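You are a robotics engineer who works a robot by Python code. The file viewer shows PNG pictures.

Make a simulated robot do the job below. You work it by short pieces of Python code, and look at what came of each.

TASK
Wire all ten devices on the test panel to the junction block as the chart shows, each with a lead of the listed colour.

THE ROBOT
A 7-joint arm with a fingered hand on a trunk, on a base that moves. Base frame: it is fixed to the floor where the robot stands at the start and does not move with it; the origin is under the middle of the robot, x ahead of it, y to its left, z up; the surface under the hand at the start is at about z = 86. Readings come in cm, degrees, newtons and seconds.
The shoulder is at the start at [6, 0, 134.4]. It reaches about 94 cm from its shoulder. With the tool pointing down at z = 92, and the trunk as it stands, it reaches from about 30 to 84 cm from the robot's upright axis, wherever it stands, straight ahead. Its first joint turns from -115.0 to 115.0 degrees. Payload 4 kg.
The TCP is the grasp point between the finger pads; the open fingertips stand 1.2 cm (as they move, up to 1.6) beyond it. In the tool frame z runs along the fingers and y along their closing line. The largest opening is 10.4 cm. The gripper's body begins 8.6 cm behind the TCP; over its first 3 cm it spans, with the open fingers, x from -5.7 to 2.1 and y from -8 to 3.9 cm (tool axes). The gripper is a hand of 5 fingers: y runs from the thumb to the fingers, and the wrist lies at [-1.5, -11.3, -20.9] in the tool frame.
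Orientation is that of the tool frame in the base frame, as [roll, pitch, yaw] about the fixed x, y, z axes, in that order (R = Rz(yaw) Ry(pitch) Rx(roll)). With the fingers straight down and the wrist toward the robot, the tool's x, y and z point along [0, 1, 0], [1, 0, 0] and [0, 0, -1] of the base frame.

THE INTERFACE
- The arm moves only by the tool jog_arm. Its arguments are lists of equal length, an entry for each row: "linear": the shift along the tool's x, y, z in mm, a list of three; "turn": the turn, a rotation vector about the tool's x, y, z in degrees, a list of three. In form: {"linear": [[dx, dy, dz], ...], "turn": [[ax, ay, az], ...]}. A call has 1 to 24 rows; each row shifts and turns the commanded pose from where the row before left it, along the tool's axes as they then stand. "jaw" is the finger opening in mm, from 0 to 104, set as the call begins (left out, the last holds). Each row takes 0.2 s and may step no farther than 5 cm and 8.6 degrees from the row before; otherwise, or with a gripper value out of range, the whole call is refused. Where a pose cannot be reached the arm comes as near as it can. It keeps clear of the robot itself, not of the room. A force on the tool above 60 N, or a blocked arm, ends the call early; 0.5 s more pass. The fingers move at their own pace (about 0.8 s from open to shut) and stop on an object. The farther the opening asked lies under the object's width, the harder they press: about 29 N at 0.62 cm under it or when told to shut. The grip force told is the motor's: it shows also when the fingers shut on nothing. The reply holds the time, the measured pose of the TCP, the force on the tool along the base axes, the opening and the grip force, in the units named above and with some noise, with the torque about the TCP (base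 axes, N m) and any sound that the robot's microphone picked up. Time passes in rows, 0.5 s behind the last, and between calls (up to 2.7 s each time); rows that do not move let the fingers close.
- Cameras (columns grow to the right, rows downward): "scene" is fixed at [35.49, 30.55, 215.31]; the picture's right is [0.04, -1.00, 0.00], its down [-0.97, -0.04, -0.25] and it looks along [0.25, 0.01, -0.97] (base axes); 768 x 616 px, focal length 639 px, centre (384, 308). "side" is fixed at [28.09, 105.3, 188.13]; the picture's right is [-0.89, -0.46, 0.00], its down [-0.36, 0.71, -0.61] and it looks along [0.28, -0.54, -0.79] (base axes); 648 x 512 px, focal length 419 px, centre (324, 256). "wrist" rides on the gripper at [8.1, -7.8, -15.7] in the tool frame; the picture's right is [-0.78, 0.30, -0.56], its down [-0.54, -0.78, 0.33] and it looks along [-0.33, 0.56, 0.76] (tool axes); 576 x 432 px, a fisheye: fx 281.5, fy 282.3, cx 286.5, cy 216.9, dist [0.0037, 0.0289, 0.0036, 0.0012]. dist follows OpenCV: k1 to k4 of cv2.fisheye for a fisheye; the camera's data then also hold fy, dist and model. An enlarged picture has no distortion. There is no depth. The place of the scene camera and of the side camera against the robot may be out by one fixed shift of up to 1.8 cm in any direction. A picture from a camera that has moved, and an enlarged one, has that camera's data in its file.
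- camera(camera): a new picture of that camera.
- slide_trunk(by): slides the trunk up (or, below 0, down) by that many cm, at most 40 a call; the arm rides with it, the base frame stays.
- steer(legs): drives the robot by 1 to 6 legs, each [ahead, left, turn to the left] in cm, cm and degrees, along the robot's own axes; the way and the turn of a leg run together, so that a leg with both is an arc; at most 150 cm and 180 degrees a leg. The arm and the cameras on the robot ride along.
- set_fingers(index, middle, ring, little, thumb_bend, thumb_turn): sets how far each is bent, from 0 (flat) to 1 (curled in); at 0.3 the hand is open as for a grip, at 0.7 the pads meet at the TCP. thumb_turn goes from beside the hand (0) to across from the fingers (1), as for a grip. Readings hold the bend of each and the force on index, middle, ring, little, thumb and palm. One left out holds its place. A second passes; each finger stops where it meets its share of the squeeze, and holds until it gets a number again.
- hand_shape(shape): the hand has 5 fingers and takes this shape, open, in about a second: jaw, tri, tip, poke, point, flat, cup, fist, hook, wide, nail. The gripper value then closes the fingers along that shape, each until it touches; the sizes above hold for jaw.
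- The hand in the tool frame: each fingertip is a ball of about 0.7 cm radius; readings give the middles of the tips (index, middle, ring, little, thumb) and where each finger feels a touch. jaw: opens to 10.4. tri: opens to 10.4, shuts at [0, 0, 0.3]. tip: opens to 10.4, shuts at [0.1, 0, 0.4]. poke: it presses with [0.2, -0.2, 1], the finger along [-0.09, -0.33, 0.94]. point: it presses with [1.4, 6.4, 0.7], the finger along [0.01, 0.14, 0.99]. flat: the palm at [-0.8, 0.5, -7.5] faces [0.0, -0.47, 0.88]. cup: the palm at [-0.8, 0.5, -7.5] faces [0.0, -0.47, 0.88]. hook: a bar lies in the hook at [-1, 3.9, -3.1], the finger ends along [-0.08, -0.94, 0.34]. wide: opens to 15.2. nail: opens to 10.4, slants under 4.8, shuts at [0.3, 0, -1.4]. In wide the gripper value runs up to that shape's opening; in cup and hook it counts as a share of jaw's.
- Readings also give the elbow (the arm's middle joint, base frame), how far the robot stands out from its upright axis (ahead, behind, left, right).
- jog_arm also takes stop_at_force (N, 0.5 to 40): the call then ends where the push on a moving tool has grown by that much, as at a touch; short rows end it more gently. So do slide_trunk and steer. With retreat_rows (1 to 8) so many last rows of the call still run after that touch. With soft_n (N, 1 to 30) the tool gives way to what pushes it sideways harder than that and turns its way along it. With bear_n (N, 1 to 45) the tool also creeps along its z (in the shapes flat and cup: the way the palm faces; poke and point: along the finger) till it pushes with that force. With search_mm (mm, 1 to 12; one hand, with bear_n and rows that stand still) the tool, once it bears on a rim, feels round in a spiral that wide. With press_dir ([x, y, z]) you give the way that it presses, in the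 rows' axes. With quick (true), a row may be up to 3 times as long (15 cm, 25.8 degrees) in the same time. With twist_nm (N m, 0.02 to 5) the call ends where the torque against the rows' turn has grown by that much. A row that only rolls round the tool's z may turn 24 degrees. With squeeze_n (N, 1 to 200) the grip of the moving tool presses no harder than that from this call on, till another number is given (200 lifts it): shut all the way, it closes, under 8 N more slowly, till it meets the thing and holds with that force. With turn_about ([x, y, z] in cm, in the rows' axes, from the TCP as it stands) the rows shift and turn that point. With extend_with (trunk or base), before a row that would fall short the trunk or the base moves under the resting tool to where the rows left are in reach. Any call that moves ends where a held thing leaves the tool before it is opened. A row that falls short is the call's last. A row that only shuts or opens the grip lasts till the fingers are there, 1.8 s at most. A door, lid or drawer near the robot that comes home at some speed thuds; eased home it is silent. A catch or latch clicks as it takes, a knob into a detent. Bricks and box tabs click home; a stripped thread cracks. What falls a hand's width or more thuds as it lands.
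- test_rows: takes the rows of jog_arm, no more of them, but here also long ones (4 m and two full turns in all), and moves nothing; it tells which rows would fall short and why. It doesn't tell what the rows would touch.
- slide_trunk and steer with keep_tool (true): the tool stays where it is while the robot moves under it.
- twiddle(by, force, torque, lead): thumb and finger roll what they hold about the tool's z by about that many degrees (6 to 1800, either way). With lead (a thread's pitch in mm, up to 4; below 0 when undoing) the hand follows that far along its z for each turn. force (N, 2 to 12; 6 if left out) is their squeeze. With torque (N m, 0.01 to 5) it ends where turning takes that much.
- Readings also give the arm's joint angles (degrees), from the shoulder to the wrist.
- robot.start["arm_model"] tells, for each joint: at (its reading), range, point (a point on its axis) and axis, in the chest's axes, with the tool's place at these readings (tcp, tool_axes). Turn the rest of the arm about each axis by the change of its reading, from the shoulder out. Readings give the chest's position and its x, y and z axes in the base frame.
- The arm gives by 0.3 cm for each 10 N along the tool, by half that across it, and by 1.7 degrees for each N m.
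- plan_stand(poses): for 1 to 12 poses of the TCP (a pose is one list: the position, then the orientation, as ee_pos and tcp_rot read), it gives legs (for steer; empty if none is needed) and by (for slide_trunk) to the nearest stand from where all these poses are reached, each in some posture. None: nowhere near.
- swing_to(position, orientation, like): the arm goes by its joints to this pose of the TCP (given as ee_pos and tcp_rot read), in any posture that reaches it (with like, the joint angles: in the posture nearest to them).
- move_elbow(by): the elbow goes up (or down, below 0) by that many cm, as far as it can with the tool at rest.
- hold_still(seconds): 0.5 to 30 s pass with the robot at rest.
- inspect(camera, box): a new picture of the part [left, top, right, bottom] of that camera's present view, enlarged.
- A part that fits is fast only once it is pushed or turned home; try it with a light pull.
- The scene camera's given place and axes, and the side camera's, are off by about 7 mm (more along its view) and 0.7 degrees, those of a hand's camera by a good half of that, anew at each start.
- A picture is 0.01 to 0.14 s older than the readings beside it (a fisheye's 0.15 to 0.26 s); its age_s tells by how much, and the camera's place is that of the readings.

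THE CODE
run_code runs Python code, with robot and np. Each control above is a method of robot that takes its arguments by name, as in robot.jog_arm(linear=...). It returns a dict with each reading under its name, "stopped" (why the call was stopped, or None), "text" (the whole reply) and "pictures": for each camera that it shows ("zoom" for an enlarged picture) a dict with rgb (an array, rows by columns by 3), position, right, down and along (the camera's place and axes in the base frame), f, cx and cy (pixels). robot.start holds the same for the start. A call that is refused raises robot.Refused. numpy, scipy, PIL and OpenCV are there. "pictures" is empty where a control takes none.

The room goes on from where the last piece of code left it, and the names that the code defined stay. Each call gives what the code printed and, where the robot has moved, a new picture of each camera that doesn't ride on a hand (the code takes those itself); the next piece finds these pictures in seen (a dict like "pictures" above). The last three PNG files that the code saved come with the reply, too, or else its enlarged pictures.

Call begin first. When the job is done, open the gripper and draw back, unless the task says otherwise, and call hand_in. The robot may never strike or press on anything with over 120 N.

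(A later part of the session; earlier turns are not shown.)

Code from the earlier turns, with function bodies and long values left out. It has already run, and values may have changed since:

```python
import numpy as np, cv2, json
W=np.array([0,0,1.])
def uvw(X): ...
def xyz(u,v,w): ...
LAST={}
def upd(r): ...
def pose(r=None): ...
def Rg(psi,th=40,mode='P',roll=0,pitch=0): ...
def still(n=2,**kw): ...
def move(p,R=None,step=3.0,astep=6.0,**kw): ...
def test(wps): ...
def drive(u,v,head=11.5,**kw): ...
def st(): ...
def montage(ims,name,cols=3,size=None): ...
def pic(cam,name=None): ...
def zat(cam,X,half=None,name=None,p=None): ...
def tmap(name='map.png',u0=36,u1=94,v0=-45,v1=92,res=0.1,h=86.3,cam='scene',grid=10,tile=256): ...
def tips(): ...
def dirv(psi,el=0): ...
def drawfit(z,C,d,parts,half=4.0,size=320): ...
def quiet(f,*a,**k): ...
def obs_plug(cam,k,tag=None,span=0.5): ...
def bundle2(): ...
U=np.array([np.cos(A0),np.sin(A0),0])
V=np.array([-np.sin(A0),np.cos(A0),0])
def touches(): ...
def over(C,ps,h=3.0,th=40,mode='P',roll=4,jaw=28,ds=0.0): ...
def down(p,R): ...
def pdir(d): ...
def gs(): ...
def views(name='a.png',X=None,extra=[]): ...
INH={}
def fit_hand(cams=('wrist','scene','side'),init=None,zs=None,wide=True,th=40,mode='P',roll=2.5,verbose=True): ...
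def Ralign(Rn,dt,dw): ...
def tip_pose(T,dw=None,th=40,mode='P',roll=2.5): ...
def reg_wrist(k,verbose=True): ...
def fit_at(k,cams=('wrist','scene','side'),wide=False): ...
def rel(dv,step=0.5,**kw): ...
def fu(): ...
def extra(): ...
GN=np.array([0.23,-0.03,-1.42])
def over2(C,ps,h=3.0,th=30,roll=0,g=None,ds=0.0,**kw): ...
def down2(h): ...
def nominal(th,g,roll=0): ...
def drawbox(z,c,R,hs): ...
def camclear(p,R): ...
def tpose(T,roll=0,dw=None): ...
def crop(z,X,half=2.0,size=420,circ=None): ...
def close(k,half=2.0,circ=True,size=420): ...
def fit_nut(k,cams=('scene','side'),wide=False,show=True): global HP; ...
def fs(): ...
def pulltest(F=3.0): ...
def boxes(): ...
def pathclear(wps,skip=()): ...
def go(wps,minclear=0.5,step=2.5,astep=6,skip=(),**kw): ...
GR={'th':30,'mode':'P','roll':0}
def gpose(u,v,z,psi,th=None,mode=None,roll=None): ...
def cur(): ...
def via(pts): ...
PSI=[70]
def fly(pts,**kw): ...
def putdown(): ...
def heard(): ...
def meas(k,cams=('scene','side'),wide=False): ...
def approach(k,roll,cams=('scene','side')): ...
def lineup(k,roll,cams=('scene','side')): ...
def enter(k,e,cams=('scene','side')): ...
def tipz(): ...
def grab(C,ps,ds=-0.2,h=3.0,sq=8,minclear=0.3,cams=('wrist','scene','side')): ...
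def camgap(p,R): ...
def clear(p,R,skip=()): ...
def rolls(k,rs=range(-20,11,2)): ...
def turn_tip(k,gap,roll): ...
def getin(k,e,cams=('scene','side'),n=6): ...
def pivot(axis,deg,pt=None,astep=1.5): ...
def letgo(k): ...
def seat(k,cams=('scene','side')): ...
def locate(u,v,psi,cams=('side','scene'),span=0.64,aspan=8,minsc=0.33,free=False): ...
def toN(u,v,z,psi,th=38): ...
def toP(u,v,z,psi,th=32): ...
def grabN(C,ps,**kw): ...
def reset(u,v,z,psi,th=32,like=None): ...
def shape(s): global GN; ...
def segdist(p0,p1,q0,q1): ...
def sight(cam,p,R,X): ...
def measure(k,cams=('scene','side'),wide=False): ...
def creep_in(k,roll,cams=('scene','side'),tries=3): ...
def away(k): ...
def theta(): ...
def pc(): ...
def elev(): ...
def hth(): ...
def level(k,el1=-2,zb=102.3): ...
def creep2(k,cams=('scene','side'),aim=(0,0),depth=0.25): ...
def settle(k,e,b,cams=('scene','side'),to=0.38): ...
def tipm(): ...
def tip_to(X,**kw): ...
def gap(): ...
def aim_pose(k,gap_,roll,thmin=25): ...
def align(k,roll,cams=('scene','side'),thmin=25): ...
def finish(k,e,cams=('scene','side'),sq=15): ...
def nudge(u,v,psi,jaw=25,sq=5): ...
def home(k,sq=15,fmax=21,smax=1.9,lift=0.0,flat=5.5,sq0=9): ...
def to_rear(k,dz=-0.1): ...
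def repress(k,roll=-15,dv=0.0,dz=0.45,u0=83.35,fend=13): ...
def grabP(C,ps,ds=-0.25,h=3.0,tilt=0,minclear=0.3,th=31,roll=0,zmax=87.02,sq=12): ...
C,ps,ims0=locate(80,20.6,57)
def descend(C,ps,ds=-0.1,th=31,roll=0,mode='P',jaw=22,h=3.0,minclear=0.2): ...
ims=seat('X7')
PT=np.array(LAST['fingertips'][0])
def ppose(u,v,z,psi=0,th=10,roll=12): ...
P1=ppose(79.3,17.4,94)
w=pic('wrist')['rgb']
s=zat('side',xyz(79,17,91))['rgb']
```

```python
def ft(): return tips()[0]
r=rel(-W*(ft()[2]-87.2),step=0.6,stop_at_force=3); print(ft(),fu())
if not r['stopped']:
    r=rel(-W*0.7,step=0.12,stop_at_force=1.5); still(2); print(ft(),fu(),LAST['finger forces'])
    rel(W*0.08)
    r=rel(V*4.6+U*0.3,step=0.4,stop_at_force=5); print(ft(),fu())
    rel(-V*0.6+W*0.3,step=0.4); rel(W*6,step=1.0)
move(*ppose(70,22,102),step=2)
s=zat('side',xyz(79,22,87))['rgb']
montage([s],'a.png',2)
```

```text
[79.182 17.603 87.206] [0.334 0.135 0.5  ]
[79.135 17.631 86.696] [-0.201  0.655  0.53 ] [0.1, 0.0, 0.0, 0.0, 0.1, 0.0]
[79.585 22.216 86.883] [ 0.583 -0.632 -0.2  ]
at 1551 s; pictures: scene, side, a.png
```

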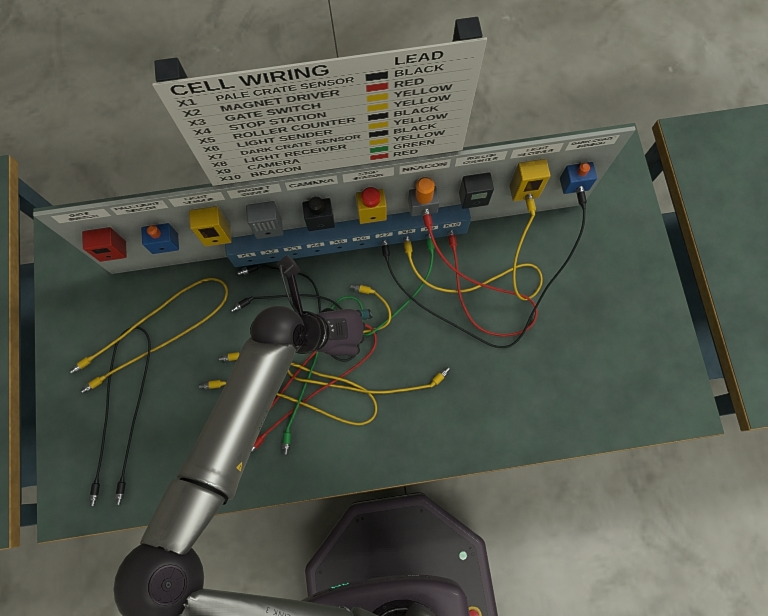

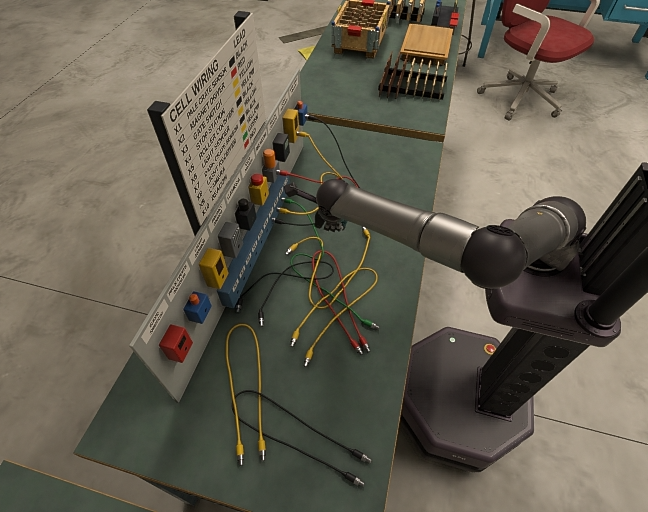

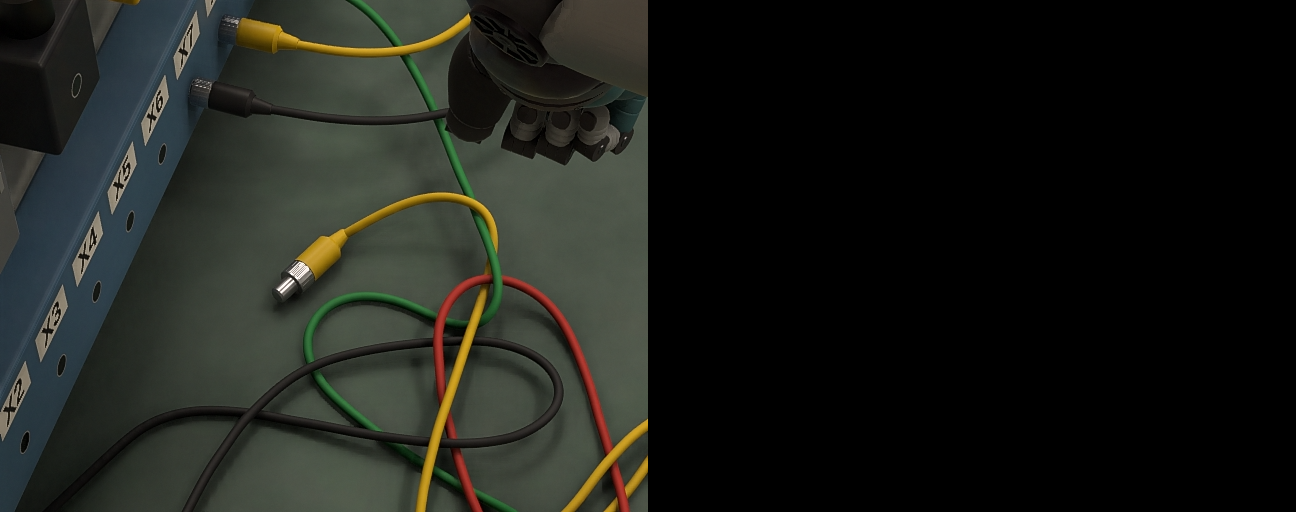

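```python
shape('nail'); GR.update(mode='P',th=31,roll=0); reset(74,20,100,0,th=31)
ims=repress('X7',roll=-3,dv=0.0)
fly([(70,22,102,40)],step=2)
C,ps,ims0=locate(79.6,21.3,72,span=0.9,aspan=12)
montage(ims+ims0,'a.png',5)
c=uvw(C)
for th in (-24,-10,5,20,30):
    print(th,clear(*gpose(c[0],c[1],86.8,82,th=th)),clear(*gpose(81.3,23.5,87,82-(th+24)*1.4,th=th)))
```

```text
tcp [74.512 19.966 98.71 ] rot [-180.0, -30.9, 11.8] q [36.2, 77.7, 72.7, 96.0, 58.1, -92.1, -17.6] F [0.7, 0.5, -0.1] w 2.68 base (array([ 9.792, 24.764]), 11.3) elb [ 43.526   3.647 126.74 ]
(0.9, 'inD', 'plugX8')
[[83.42 15.98 92.01]
 [83.21 17.22 92.07]] gap 1.26
F [-0.314 -0.721  0.53 ] ff 0.0 0.1 0.0 shear 0.21 -0.05 tcp [83.715 16.385 90.72 ] []
-1.5/-0.8/0.4 -3.7/-1.1/0.1 -1.3/-0.0/1.1 -3.0/-0.0/0.5 -8.6/-0.2/0.4 -11.8/-0.2/1.6 -12.2/-0.7/2.6 -15.0/-0.4/3.0
[[83.9  16.41 92.28]
 [83.59 17.47 92.26]]
  seat X7 gap 0.06 score 0.30
plug [79.505 21.877 86.65 ] psi 67.0 el 0.0 score 0.62
-24 (1.3, 'li2', 'plugX7') (1.1, 'inP', 'block')
-10 (0.6, 'li2', 'plugX7') (0.8, 'li2', 'plugX7')
5 (0.7, 'li2', 'plugX7') (1.9, 'inP', 'plugX7')
20 (1.3, 'li2', 'plugX7') (2.1, 'inP', 'plugX7')
30 (1.2, 'inP', 'plugX7') (3.6, 'inP', 'plugX7')
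at 1588 s; pictures: scene, side
```

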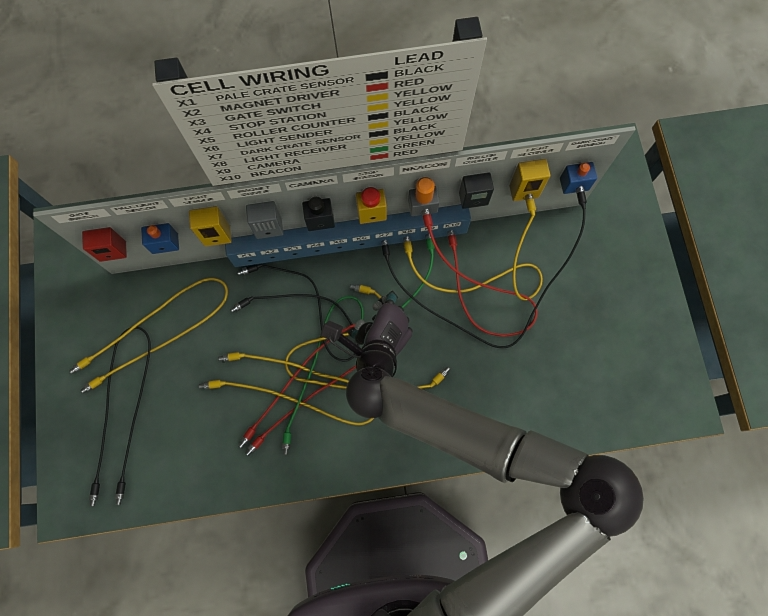

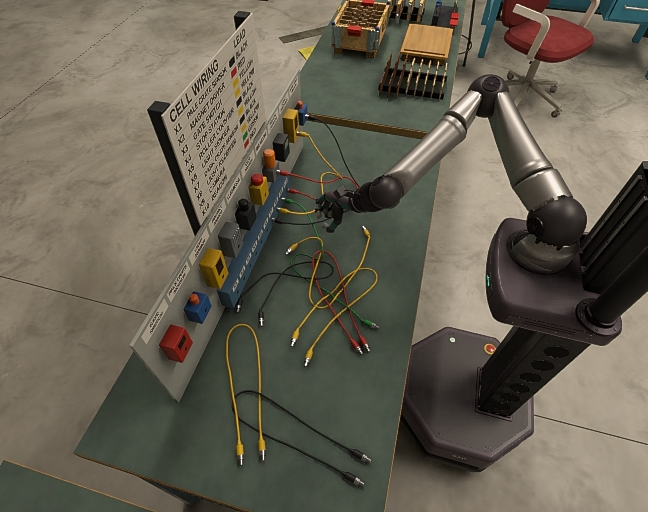

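```python
toP(72,24,100,75,th=-24)
ims=descend(C,75,ds=-0.15,th=-24,roll=7,jaw=21)
st(); montage(ims,'a.png',2)
```

```text
(0.5, 'li2', 'plugX7')
pressed z 86.83 87.34 [3.6, 0.1, 0.1, 0.1, 0.0, 0.0] [0.5 0.5 3.6] off [0.05 0.  ]
tcp [79.211 21.    85.86 ] rot [-172.8, 24.0, 89.7] q [21.6, 83.2, 54.8, 68.4, 69.4, -64.7, -115.9] F [-0.5, 0.9, 3.3] w 2.03 base (array([ 9.792, 24.764]), 11.3) elb [ 48.338  11.256 124.06 ]
at 1600 s; pictures: scene, side, a.png
```

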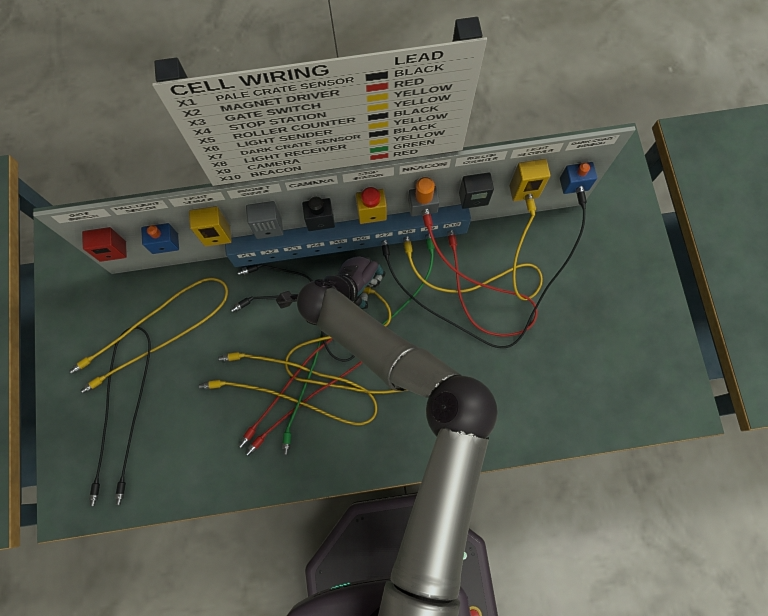

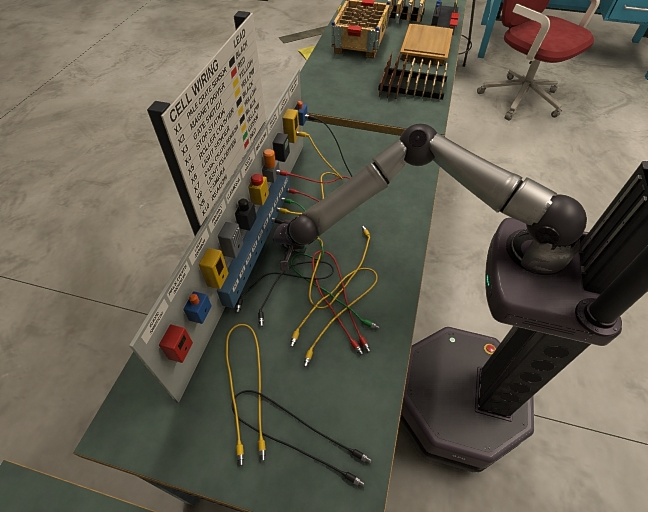

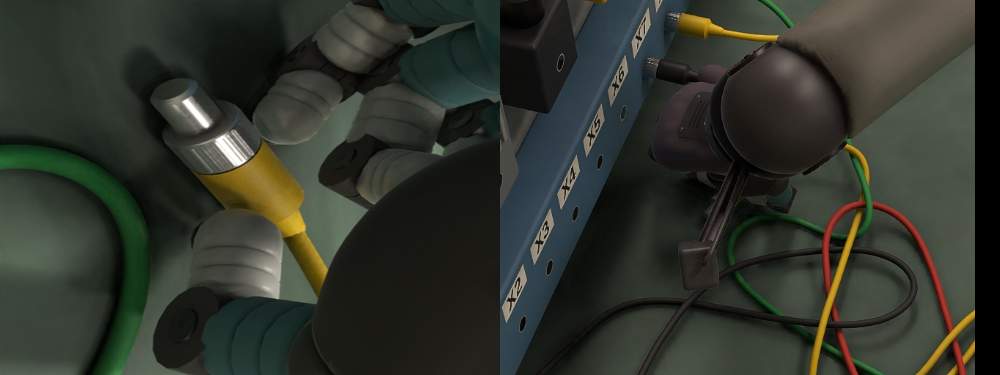

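```python
r=still(7,bear_n=2,press_dir=pdir(-W),jaw=0,squeeze_n=6); print('closed',tips()[[0,4]].round(2),round(gap(),2),r['finger forces'])
rel(W*0.7,step=0.35); still(2); print(round(gap(),2),LAST['finger forces'],cur())
if min(LAST['finger forces'][0],LAST['finger forces'][4])<1: raise RuntimeError('not held')
z0=87.6
W1=[gpose(80.6,23.2,z0,70,th=-24,roll=7),gpose(81.2,24,z0,55,th=-8,roll=6),gpose(81.4,24,z0,35,th=10,roll=5),gpose(81.4,23.6,z0,10,th=28,roll=3)]
print(pathclear(W1),test(W1))
go(W1,step=0.6,astep=3,minclear=0.3); GR.update(th=28,roll=3); PSI[0]=10; still(2)
print(round(gap(),2),LAST['finger forces'],fu().round(1),tips()[[0,4]].round(2))
X=xyz(*tipm())
montage([cv2.resize(zat('wrist',X,half=70)['rgb'],(500,375)),cv2.resize(zat('side',X)['rgb'],(475,375)),cv2.resize(zat('scene',X)['rgb'],(467,375))],'a.png',3)
```

```text
closed [[80.66 21.52 86.78]
 [78.19 22.16 87.25]] 2.6 [3.7, 0.1, 0.0, 0.0, 2.9, 0.0]
2.6 [2.3, 0.1, 0.0, 0.0, 2.4, 0.0] (array([79.521, 21.797, 87.616]), np.float64(74.93600378338522))
(0.9, 'li2', 'plugX7') every row is in reach
fingertips at the last pose, as now bent (base frame): [[75.4, 38.5, 87.5], [72.2, 38.7, 90.6], [70.4, 38.3, 90.5], [69.2, 37.8, 90.4], [74.4, 40.8, 87.8]]
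2.57 [2.4, 0.1, 0.1, 0.0, 2.2, 0.0] [ 0.3 -0.1  0.1] [[81.77 22.49 87.41]
 [81.15 24.98 87.53]]
at 1611 s; pictures: scene, side, a.png
```

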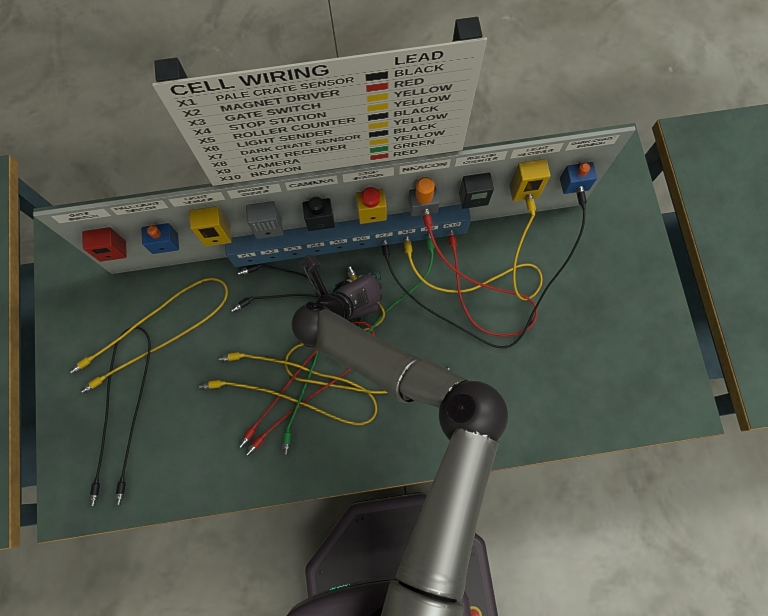

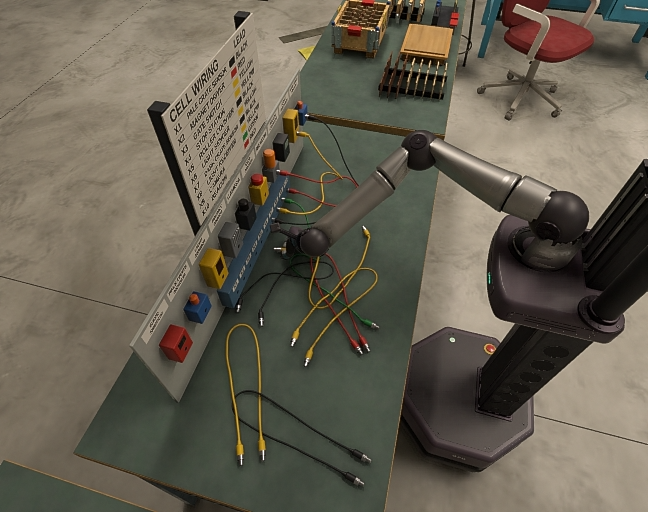

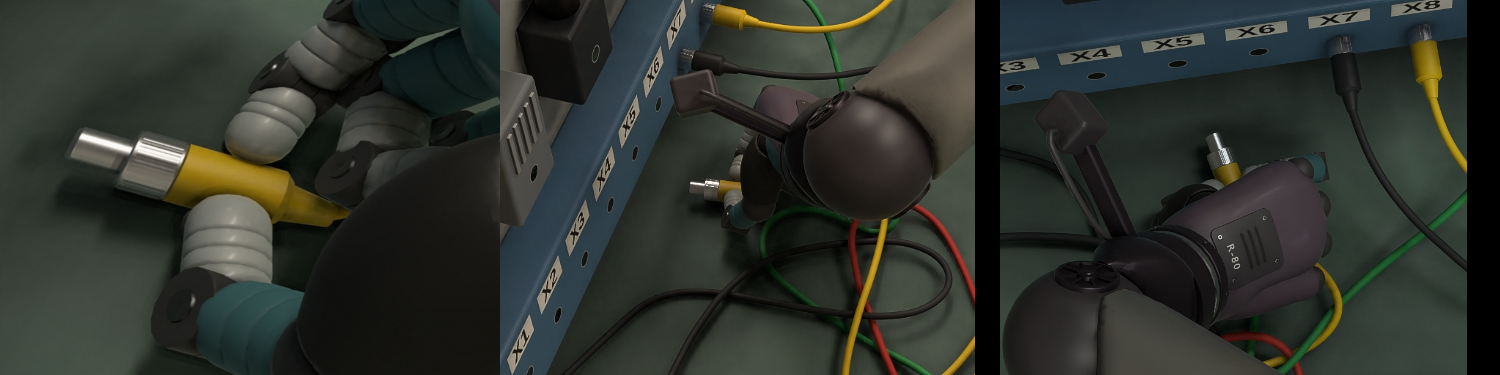

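```python
def reseat(th=31,ds=-0.2,sq=12):
    g,ps=cur(); move(*gpose(g[0],g[1],g[2],ps,th=th,roll=0),step=0.5,astep=2); GR.update(mode='P',th=th,roll=0)
    still(2,jaw=0,squeeze_n=2)
    rel(-W*(tipz()-87.0),step=0.2,stop_at_force=3)
    for i in range(3):
        r=still(4,bear_n=4,press_dir=pdir(-W)); print(tips()[[0,4],2].round(2),round(gap(),2),r['finger forces'],fu().round(1))
        if tipz()<86.92: break
    still(3,jaw=0,squeeze_n=6); still(2,jaw=0,squeeze_n=sq)
    r=rel(W*1.8,step=0.6); still(2); t=tips(); print('lifted gap %.2f'%gap(),LAST['finger forces'],fu().round(1))
    Rn=Rg(0,th,'P',0); INH['c']=GN+Rn.T@(U*-ds-W*0.1); INH['d']=Rn.T@U
    ims,s=quiet(fit_hand,('wrist','scene','side'),init=(INH['c'],INH['d']),wide=True); p,R=pose(); m=(t[0]+t[4])/2
    print('plug axis above tips %.2f'%(uvw(p+R@INH['c'])[2]-m[2]),s.strip().split('tip')[1][24:],'theta %.1f'%theta()); return ims
ims=reseat()
montage(ims,'a.png',3); st()
```

```text
[87.19 87.29] 2.56 [3.0, 0.1, 0.1, 0.0, 3.8, 0.0] [1.2 0.3 3.2]
[87.19 87.29] 2.56 [2.9, 0.0, 0.0, 0.1, 4.0, 0.0] [0.9 0.9 3.8]
[87.19 87.29] 2.56 [3.0, 0.0, 0.1, 0.0, 3.9, 0.0] [0.5 1.  3.7]
lifted gap 2.55 [5.7, 0.0, 0.0, 0.0, 6.1, 0.0] [-0.1 -0.2 -0. ]
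plug axis above tips -0.50 psi 12.3 el -0.3 [0.51, 0.58, 0.55] theta 31.4
tcp [81.844 23.638 87.44 ] rot [180.0, -31.1, 21.9] q [24.5, 88.4, 59.5, 76.9, 50.0, -73.4, -20.1] F [-0.5, 0.1, -0.3] w 0.77 base (array([ 9.792, 24.764]), 11.3) elb [ 47.958   9.875 121.78 ]
at 1620 s; pictures: scene, side, a.png
```

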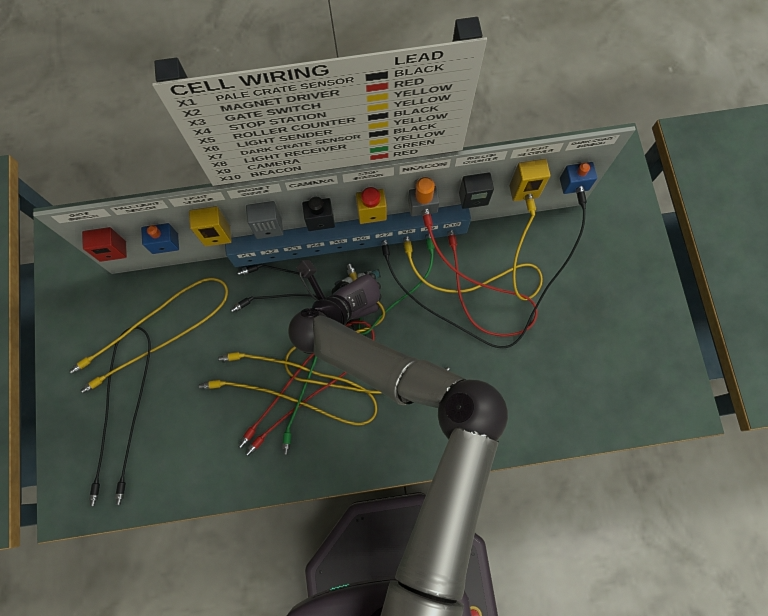

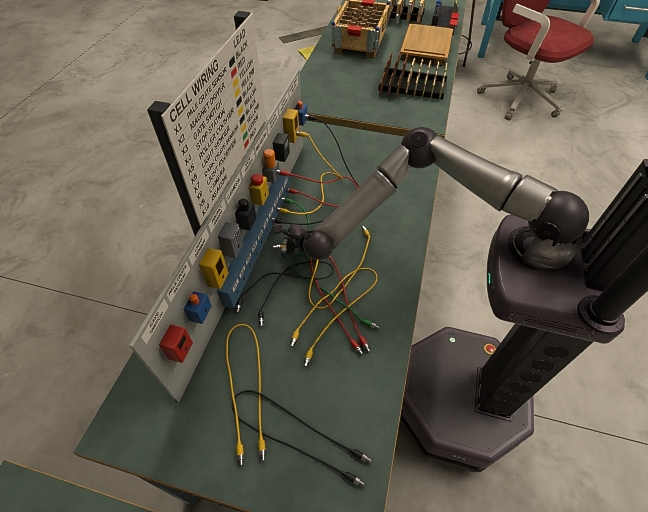

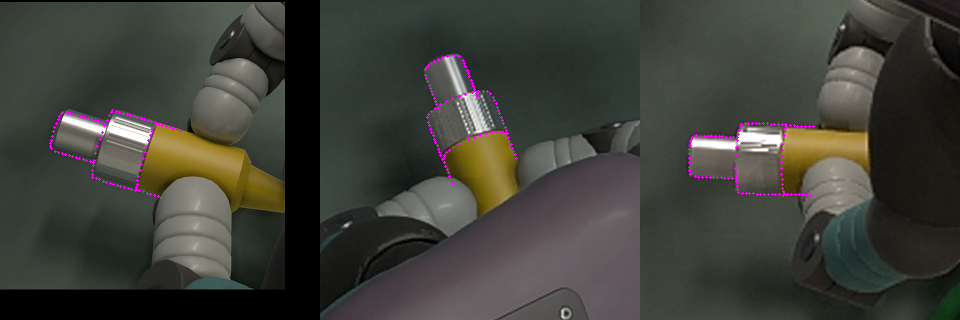

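```python
def reseat(ds=-0.2,sq=12,jaw=18):
    rel(-W*(tipz()-87.5),step=0.5,stop_at_force=3); rel(-W*0.7,step=0.15,stop_at_force=1.5)
    for i in range(3):
        r=still(4,bear_n=3,press_dir=pdir(-W),jaw=jaw); print(tips()[[0,4],2].round(2),round(gap(),2),r['finger forces'],fu().round(1))
        if tipz()<86.92: break
    r=still(6,bear_n=3,press_dir=pdir(-W),jaw=0,squeeze_n=6); print('closed',tips()[[0,4],2].round(2),round(gap(),2),r['finger forces']); still(2,jaw=0,squeeze_n=sq)
    r=rel(W*1.8,step=0.6); still(2); t=tips(); print('lifted gap %.2f'%gap(),LAST['finger forces'],fu().round(1))
    Rn=Rg(0,GR['th'],'P',GR['roll']); INH['c']=GN+Rn.T@(U*-ds-W*0.1); INH['d']=Rn.T@U
    ims,s=quiet(fit_hand,('wrist','scene','side'),init=(INH['c'],INH['d']),wide=True); p,R=pose(); m=(t[0]+t[4])/2
    print('plug axis above tips %.2f'%(uvw(p+R@INH['c'])[2]-m[2]),s.strip().split('tip')[1][24:],'theta %.1f'%theta()); return ims
ims=reseat()
montage(ims,'a.png',3); st()
```

```text
STOPPED: stopped in row 5: the force on the tool changed by as much as was aske
[87.04 87.19] 3.3 [0.4, 0.1, 0.0, 0.0, 0.3, 0.0] [-0.7 -0.1  1.4]
[86.98 87.13] 3.3 [0.1, 0.1, 0.0, 0.0, 0.1, 0.0] [ 0.1 -1.7  2.9]
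[86.97 87.12] 3.3 [0.2, 0.1, 0.0, 0.1, 0.0, 0.1] [ 0.1 -1.4  2.5]
closed [86.97 87.07] 2.64 [4.8, 0.0, 0.0, 0.1, 4.3, 0.1]
lifted gap 2.60 [5.1, 0.1, 0.1, 0.0, 4.8, 0.0] [-0.5  0.2  0. ]
plug axis above tips -0.36 psi 23.4 el 5.8 [0.45, 0.52, 0.54] theta 25.3
tcp [81.896 23.546 87.44 ] rot [180.0, -31.2, 21.9] q [24.3, 88.2, 58.8, 76.9, 50.2, -73.0, -19.6] F [-0.2, 0.5, -0.6] w 0.95 base (array([ 9.792, 24.764]), 11.3) elb [ 47.918   9.485 122.01 ]
at 1630 s; pictures: scene, side, a.png
```

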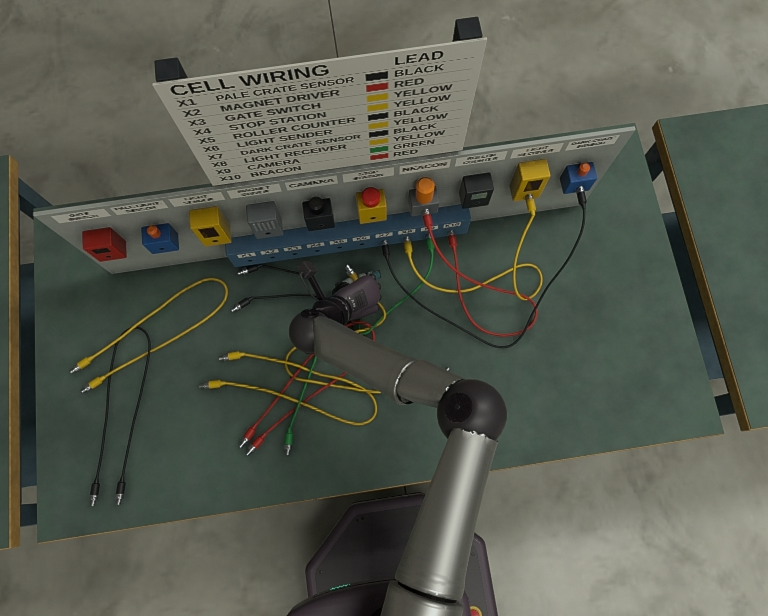

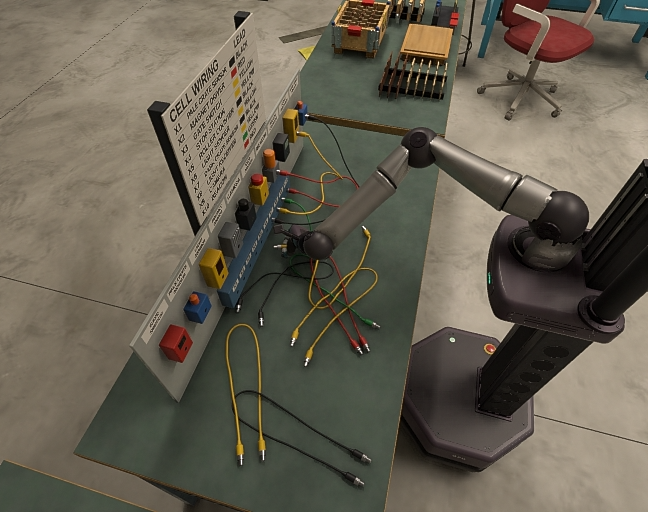

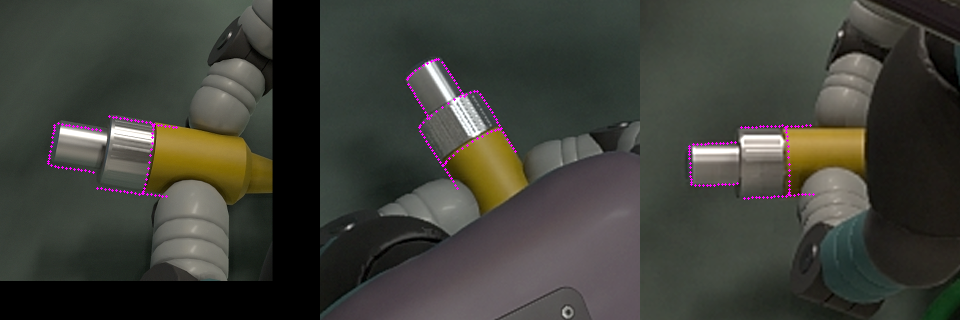

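```python
g,ps=cur(); fly([(82.6,24.6,g[2],18)],step=0.6,astep=3)
g,ps=cur(); r=rel(-W*(g[2]-87.7),step=0.8,stop_at_force=4); rel(-W*1.0,step=0.15,stop_at_force=1.5)
still(4,jaw=27); rel(W*3.0,step=0.6,stop_at_force=3); rel(-U*3+W*2,step=1,stop_at_force=3)
raw=tmap('map.png',66,92,8,40,0.035)
```

```text
STOPPED: stopped in row 7: the force on the tool changed by as much as was aske
at 1640 s; pictures: scene, side, map.png
```

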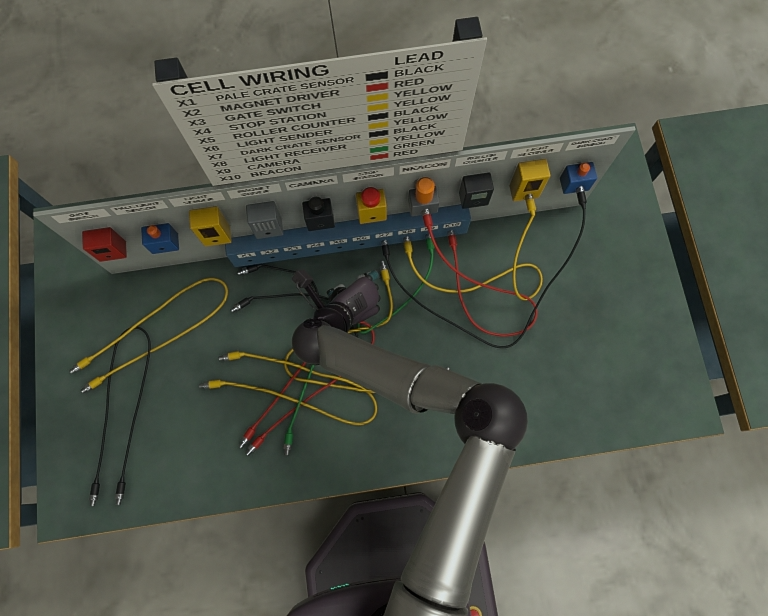

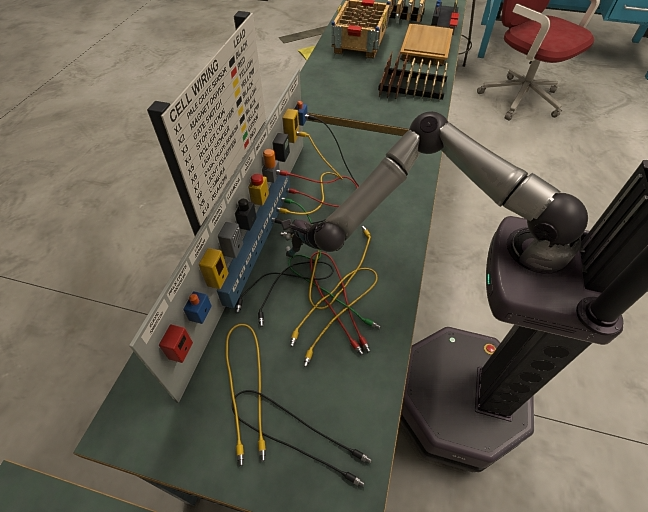

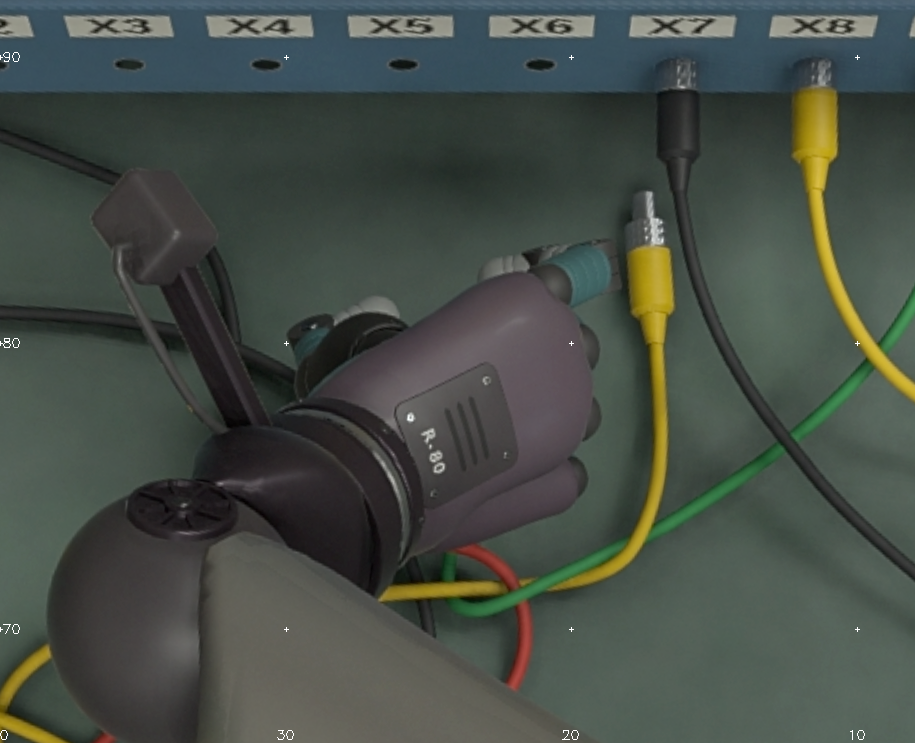

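```python
still(3,jaw=24)
toP(77.2,17.9,95,0,th=28); GR.update(roll=6); fly([(77.2,17.7,92,0)],step=1)
r=rel(-W*(tipz()-87.4),step=0.5,stop_at_force=3); print(tips().round(2),fu().round(1))
if not r['stopped']:
    r=still(4,bear_n=2,press_dir=pdir(-W)); print(tips()[[0,4]].round(2),r['finger forces'],fu().round(1))
X=xyz(*tipm())
def look(X=None,half=70):
    X=xyz(*tipm()) if X is None else X
    return [cv2.resize(zat('wrist',X,half=half)['rgb'],(500,375)),cv2.resize(zat('side',X)['rgb'],(475,375)),cv2.resize(zat('scene',X)['rgb'],(467,375))]
montage(look(),'a.png',3)
```

```text
[[77.11 15.53 87.31]
 [74.52 17.55 90.  ]
 [72.79 17.86 90.01]
 [71.5  17.98 90.07]
 [76.95 19.35 87.84]] [-0.3 -0.1  0.6]
[[77.18 15.48 87.01]
 [77.01 19.51 87.61]] [0.0, 0.0, 0.0, 0.0, 0.1, 0.0] [-0.1  0.5  1.2]
at 1647 s; pictures: scene, side, a.png
```

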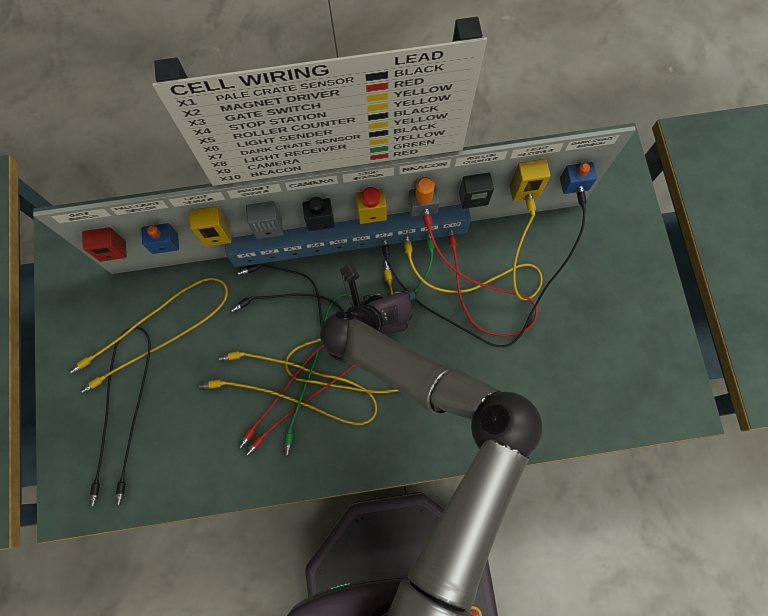

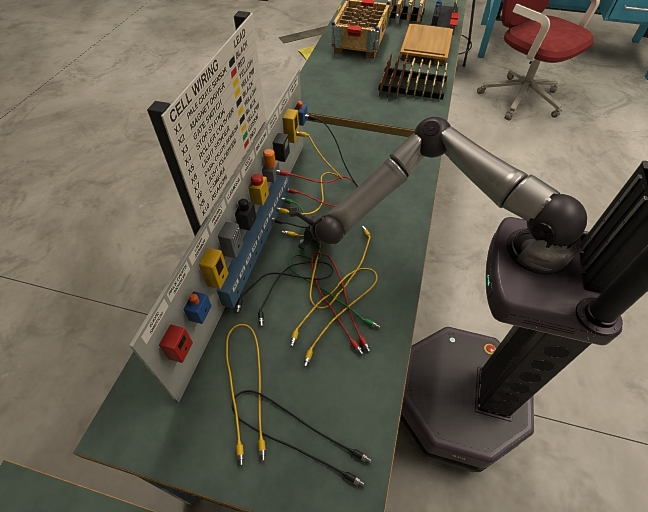

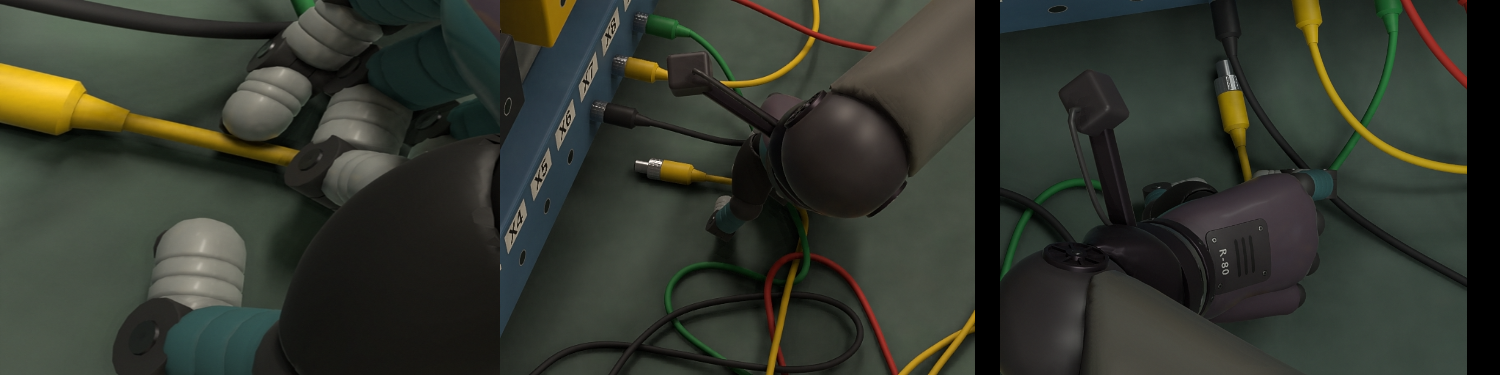

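```python
rel(-W*0.25,step=0.1,stop_at_force=2.5); still(2); print(tips()[[0,4]].round(2),fu().round(1))
r=rel(V*2.0+U*0.8,step=0.3,stop_at_force=4); print(fu().round(1))
r=rel(V*2.6+U*1.6,step=0.3,stop_at_force=4); still(2); print(tips()[[0,4]].round(2),fu().round(1),LAST['finger forces'])
montage(look(),'a.png',3)
```

```text
[[77.23 15.67 87.02]
 [77.05 19.51 87.49]] [0.2 0.2 1. ]
[-1.1 -2.2  0.2]
[[79.56 20.09 86.81]
 [79.4  23.9  87.37]] [-0.3 -3.2  2. ] [0.1, 0.1, 0.1, 0.0, 0.0, 0.0]
at 1655 s; pictures: scene, side, a.png
```

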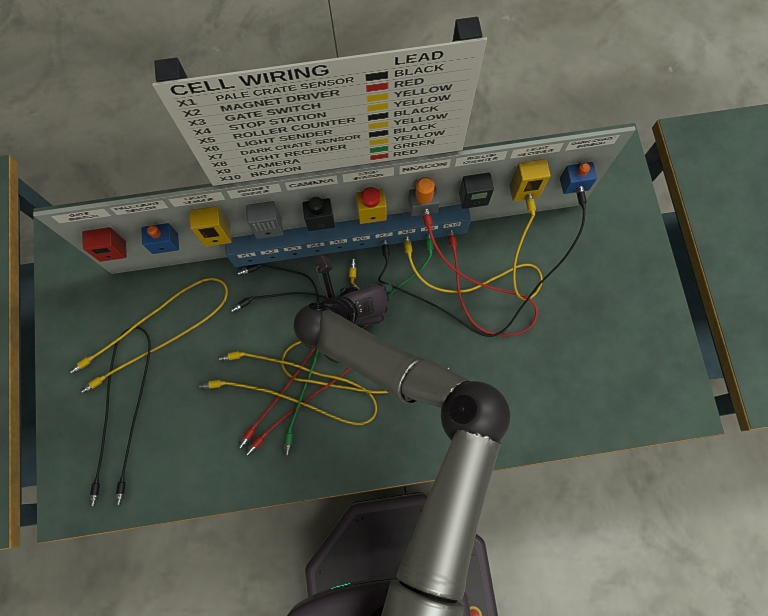

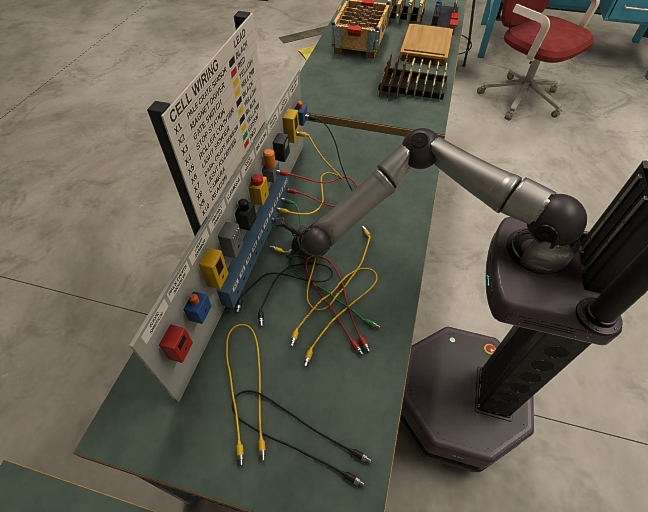

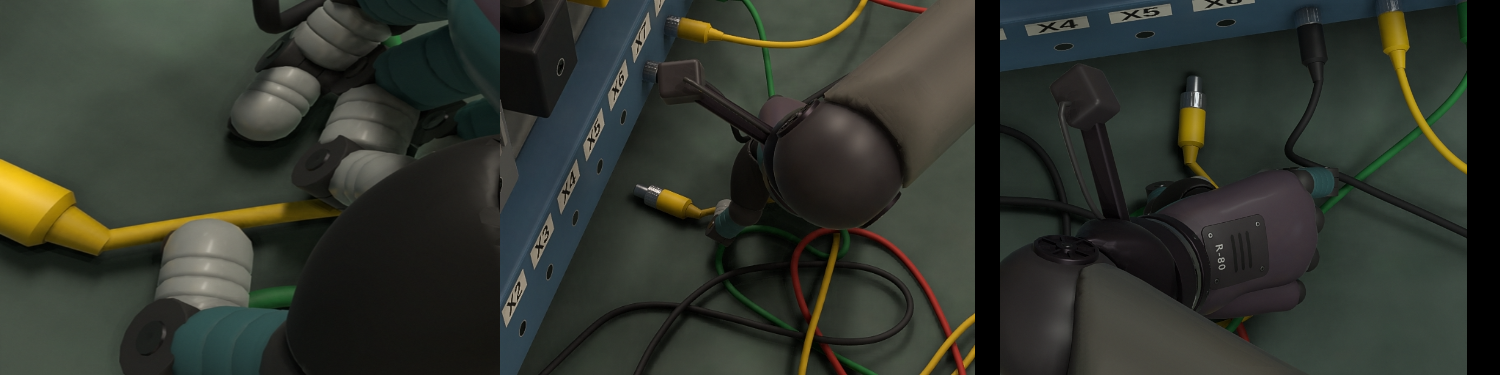

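```python
X=xyz(78.5,17.5,88.5)
a=zat('scene',X,half=30)['rgb']; b=zat('wrist',X,half=55)['rgb']; c=zat('side',X,half=25)['rgb']
montage([cv2.resize(i,(600,470)) for i in (a,b,c)],'a.png',3); ims=seat('X7'); print(LAST['text'])
```

```text
seat X7 gap 0.04 score 0.37
t: 1654.7
ee_pos: [73.8, 37.93, 85.74]
tcp_rot: [-173.5, -27.7, 8.9]
wrist_force: [0.6, -1.8, 2.2]
mean force: [0.32, -3.16, 2.01]
ft_torque: [-0.06, 0.07, 0.12]
gripper_width: 2.38
finger_force: 0.1
shape: nail
bend: [0.71, 0.93, 0.95, 0.96, 0.5, 1.0]
finger forces: [0.1, 0.1, 0.1, 0.0, 0.0, 0.0]
fingertips: [[0.21, 1.89, -1.32], [-0.9, -0.39, -4.74], [-2.5, -0.69, -5.63], [-3.59, -0.76, -6.26], [0.16, -1.96, -1.54]]
joint angles: [25.2, 87.8, 60.1, 75.7, 59.5, -75.5, -17.1]
elbow: [44.72, 18.82, 121.24]
joints allow a turn about the tool's z of: [160.0, -120.0]
trunk travel left (down, up): [-77.7, 21.3]
robot x, y, heading: [4.54, 26.24, 11.3]
stands out: [70.7, 27.6, 27.6, 27.6]
chest position: [5.11, 25.97, 119.99]
chest axes: [[0.9808, 0.1948, -0.0019], [-0.1948, 0.9808, 0.0], [0.0019, 0.0004, 1.0]]
at 1655 s; pictures: a.png
```

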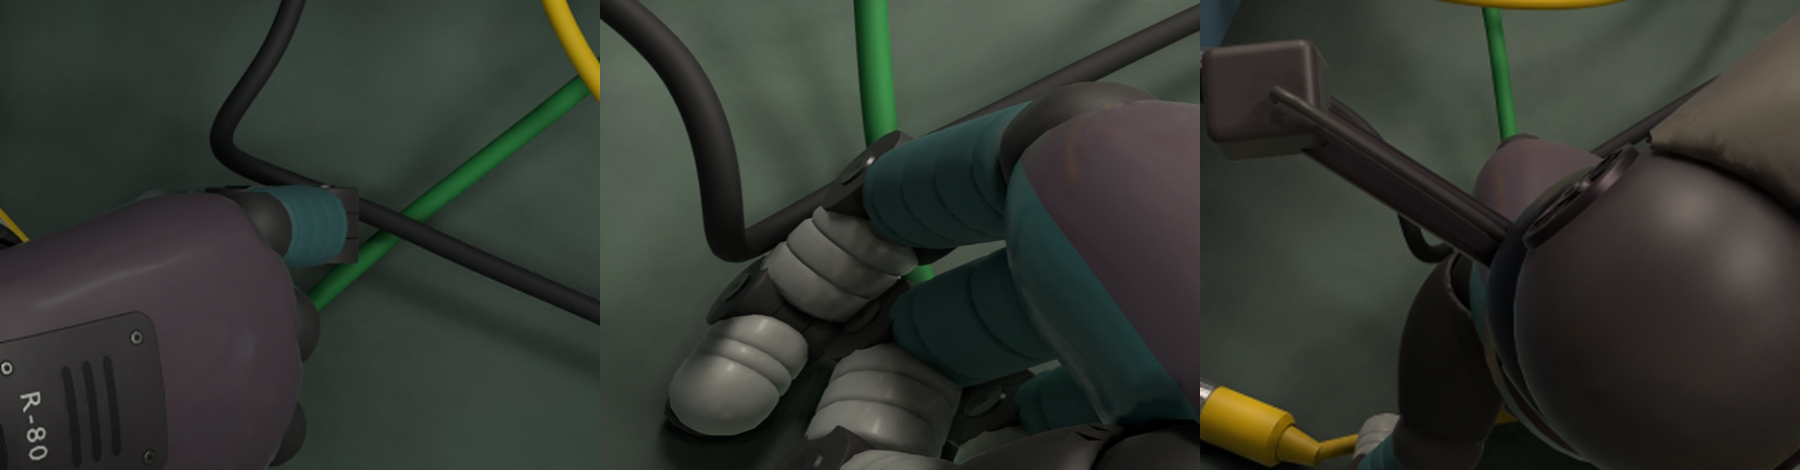

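```python
rel(W*0.3,step=0.1); still(3); print(tips()[[0,4]].round(2),fu().round(1))
rel(V*0.8+U*0.8,step=0.3,stop_at_force=4); still(3); print(tips()[[0,4]].round(2),fu().round(1))
montage(look(half=90),'a.png',3)
```

```text
[[79.43 20.08 87.12]
 [79.34 23.93 87.66]] [-0.3 -1.4 -0.2]
[[80.37 20.77 87.03]
 [80.23 24.69 87.63]] [-0.9 -0.7  0.2]
at 1658 s; pictures: scene, side, a.png
```

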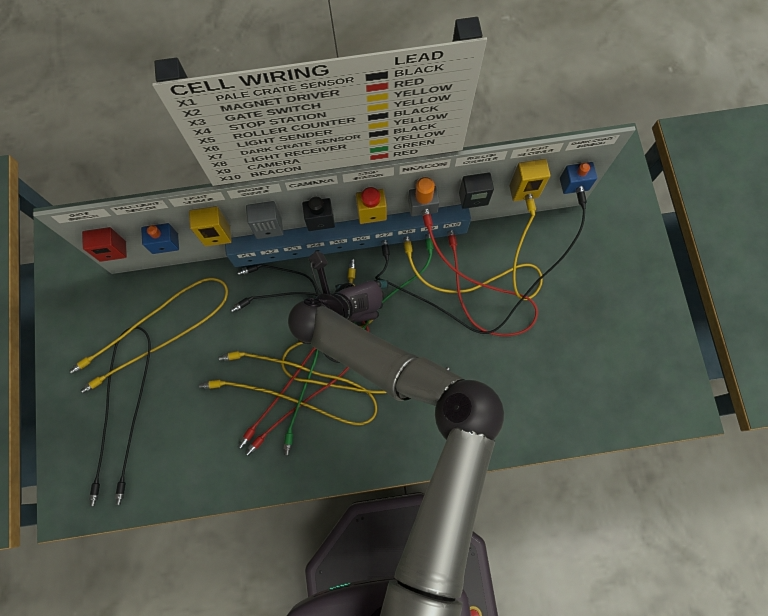

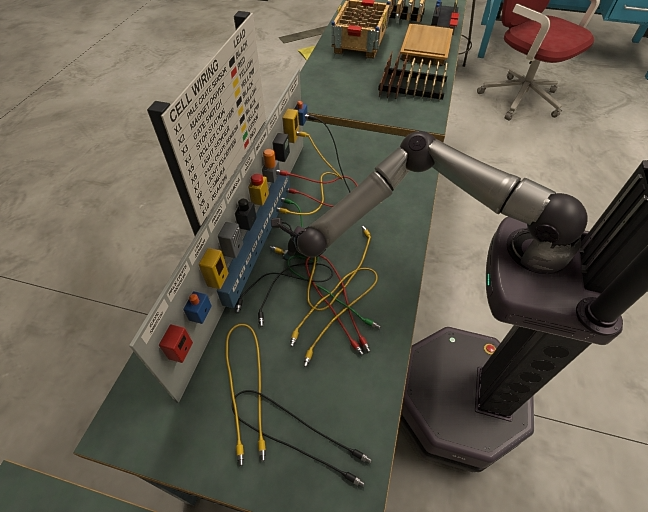

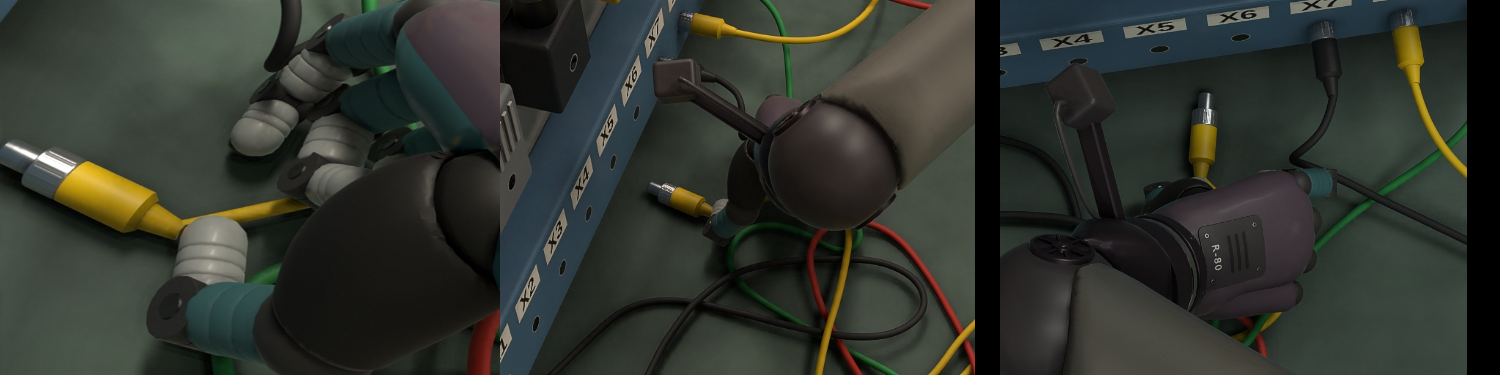

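```python
C,ps,ims0=locate(82.8,23.9,-15,span=0.8,aspan=10)
c=uvw(C+dirv(ps)*-0.25); g,_=cur()
W1=[gpose(g[0]+0.2,c[1]+0.3,g[2]+0.1,-4,th=28,roll=5),gpose(c[0],c[1],g[2]+0.1,ps,th=31,roll=2)]
print(pathclear(W1))
go(W1,step=0.4,astep=2,minclear=0.4,stop_at_force=5); GR.update(th=31,roll=2); PSI[0]=ps; still(3); print(tips()[[0,4]].round(2),fu().round(1))
montage(look(half=90),'a.png',3)
```

```text
plug [83.286 24.23  86.65 ] psi -12.0 el 0.0 score 0.64
(2.14, 'cam', 'CAMERA')
[[82.75 22.58 87.54]
 [83.49 26.36 87.88]] [-1.6 -0.1  1.1]
at 1663 s; pictures: scene, side, a.png
```

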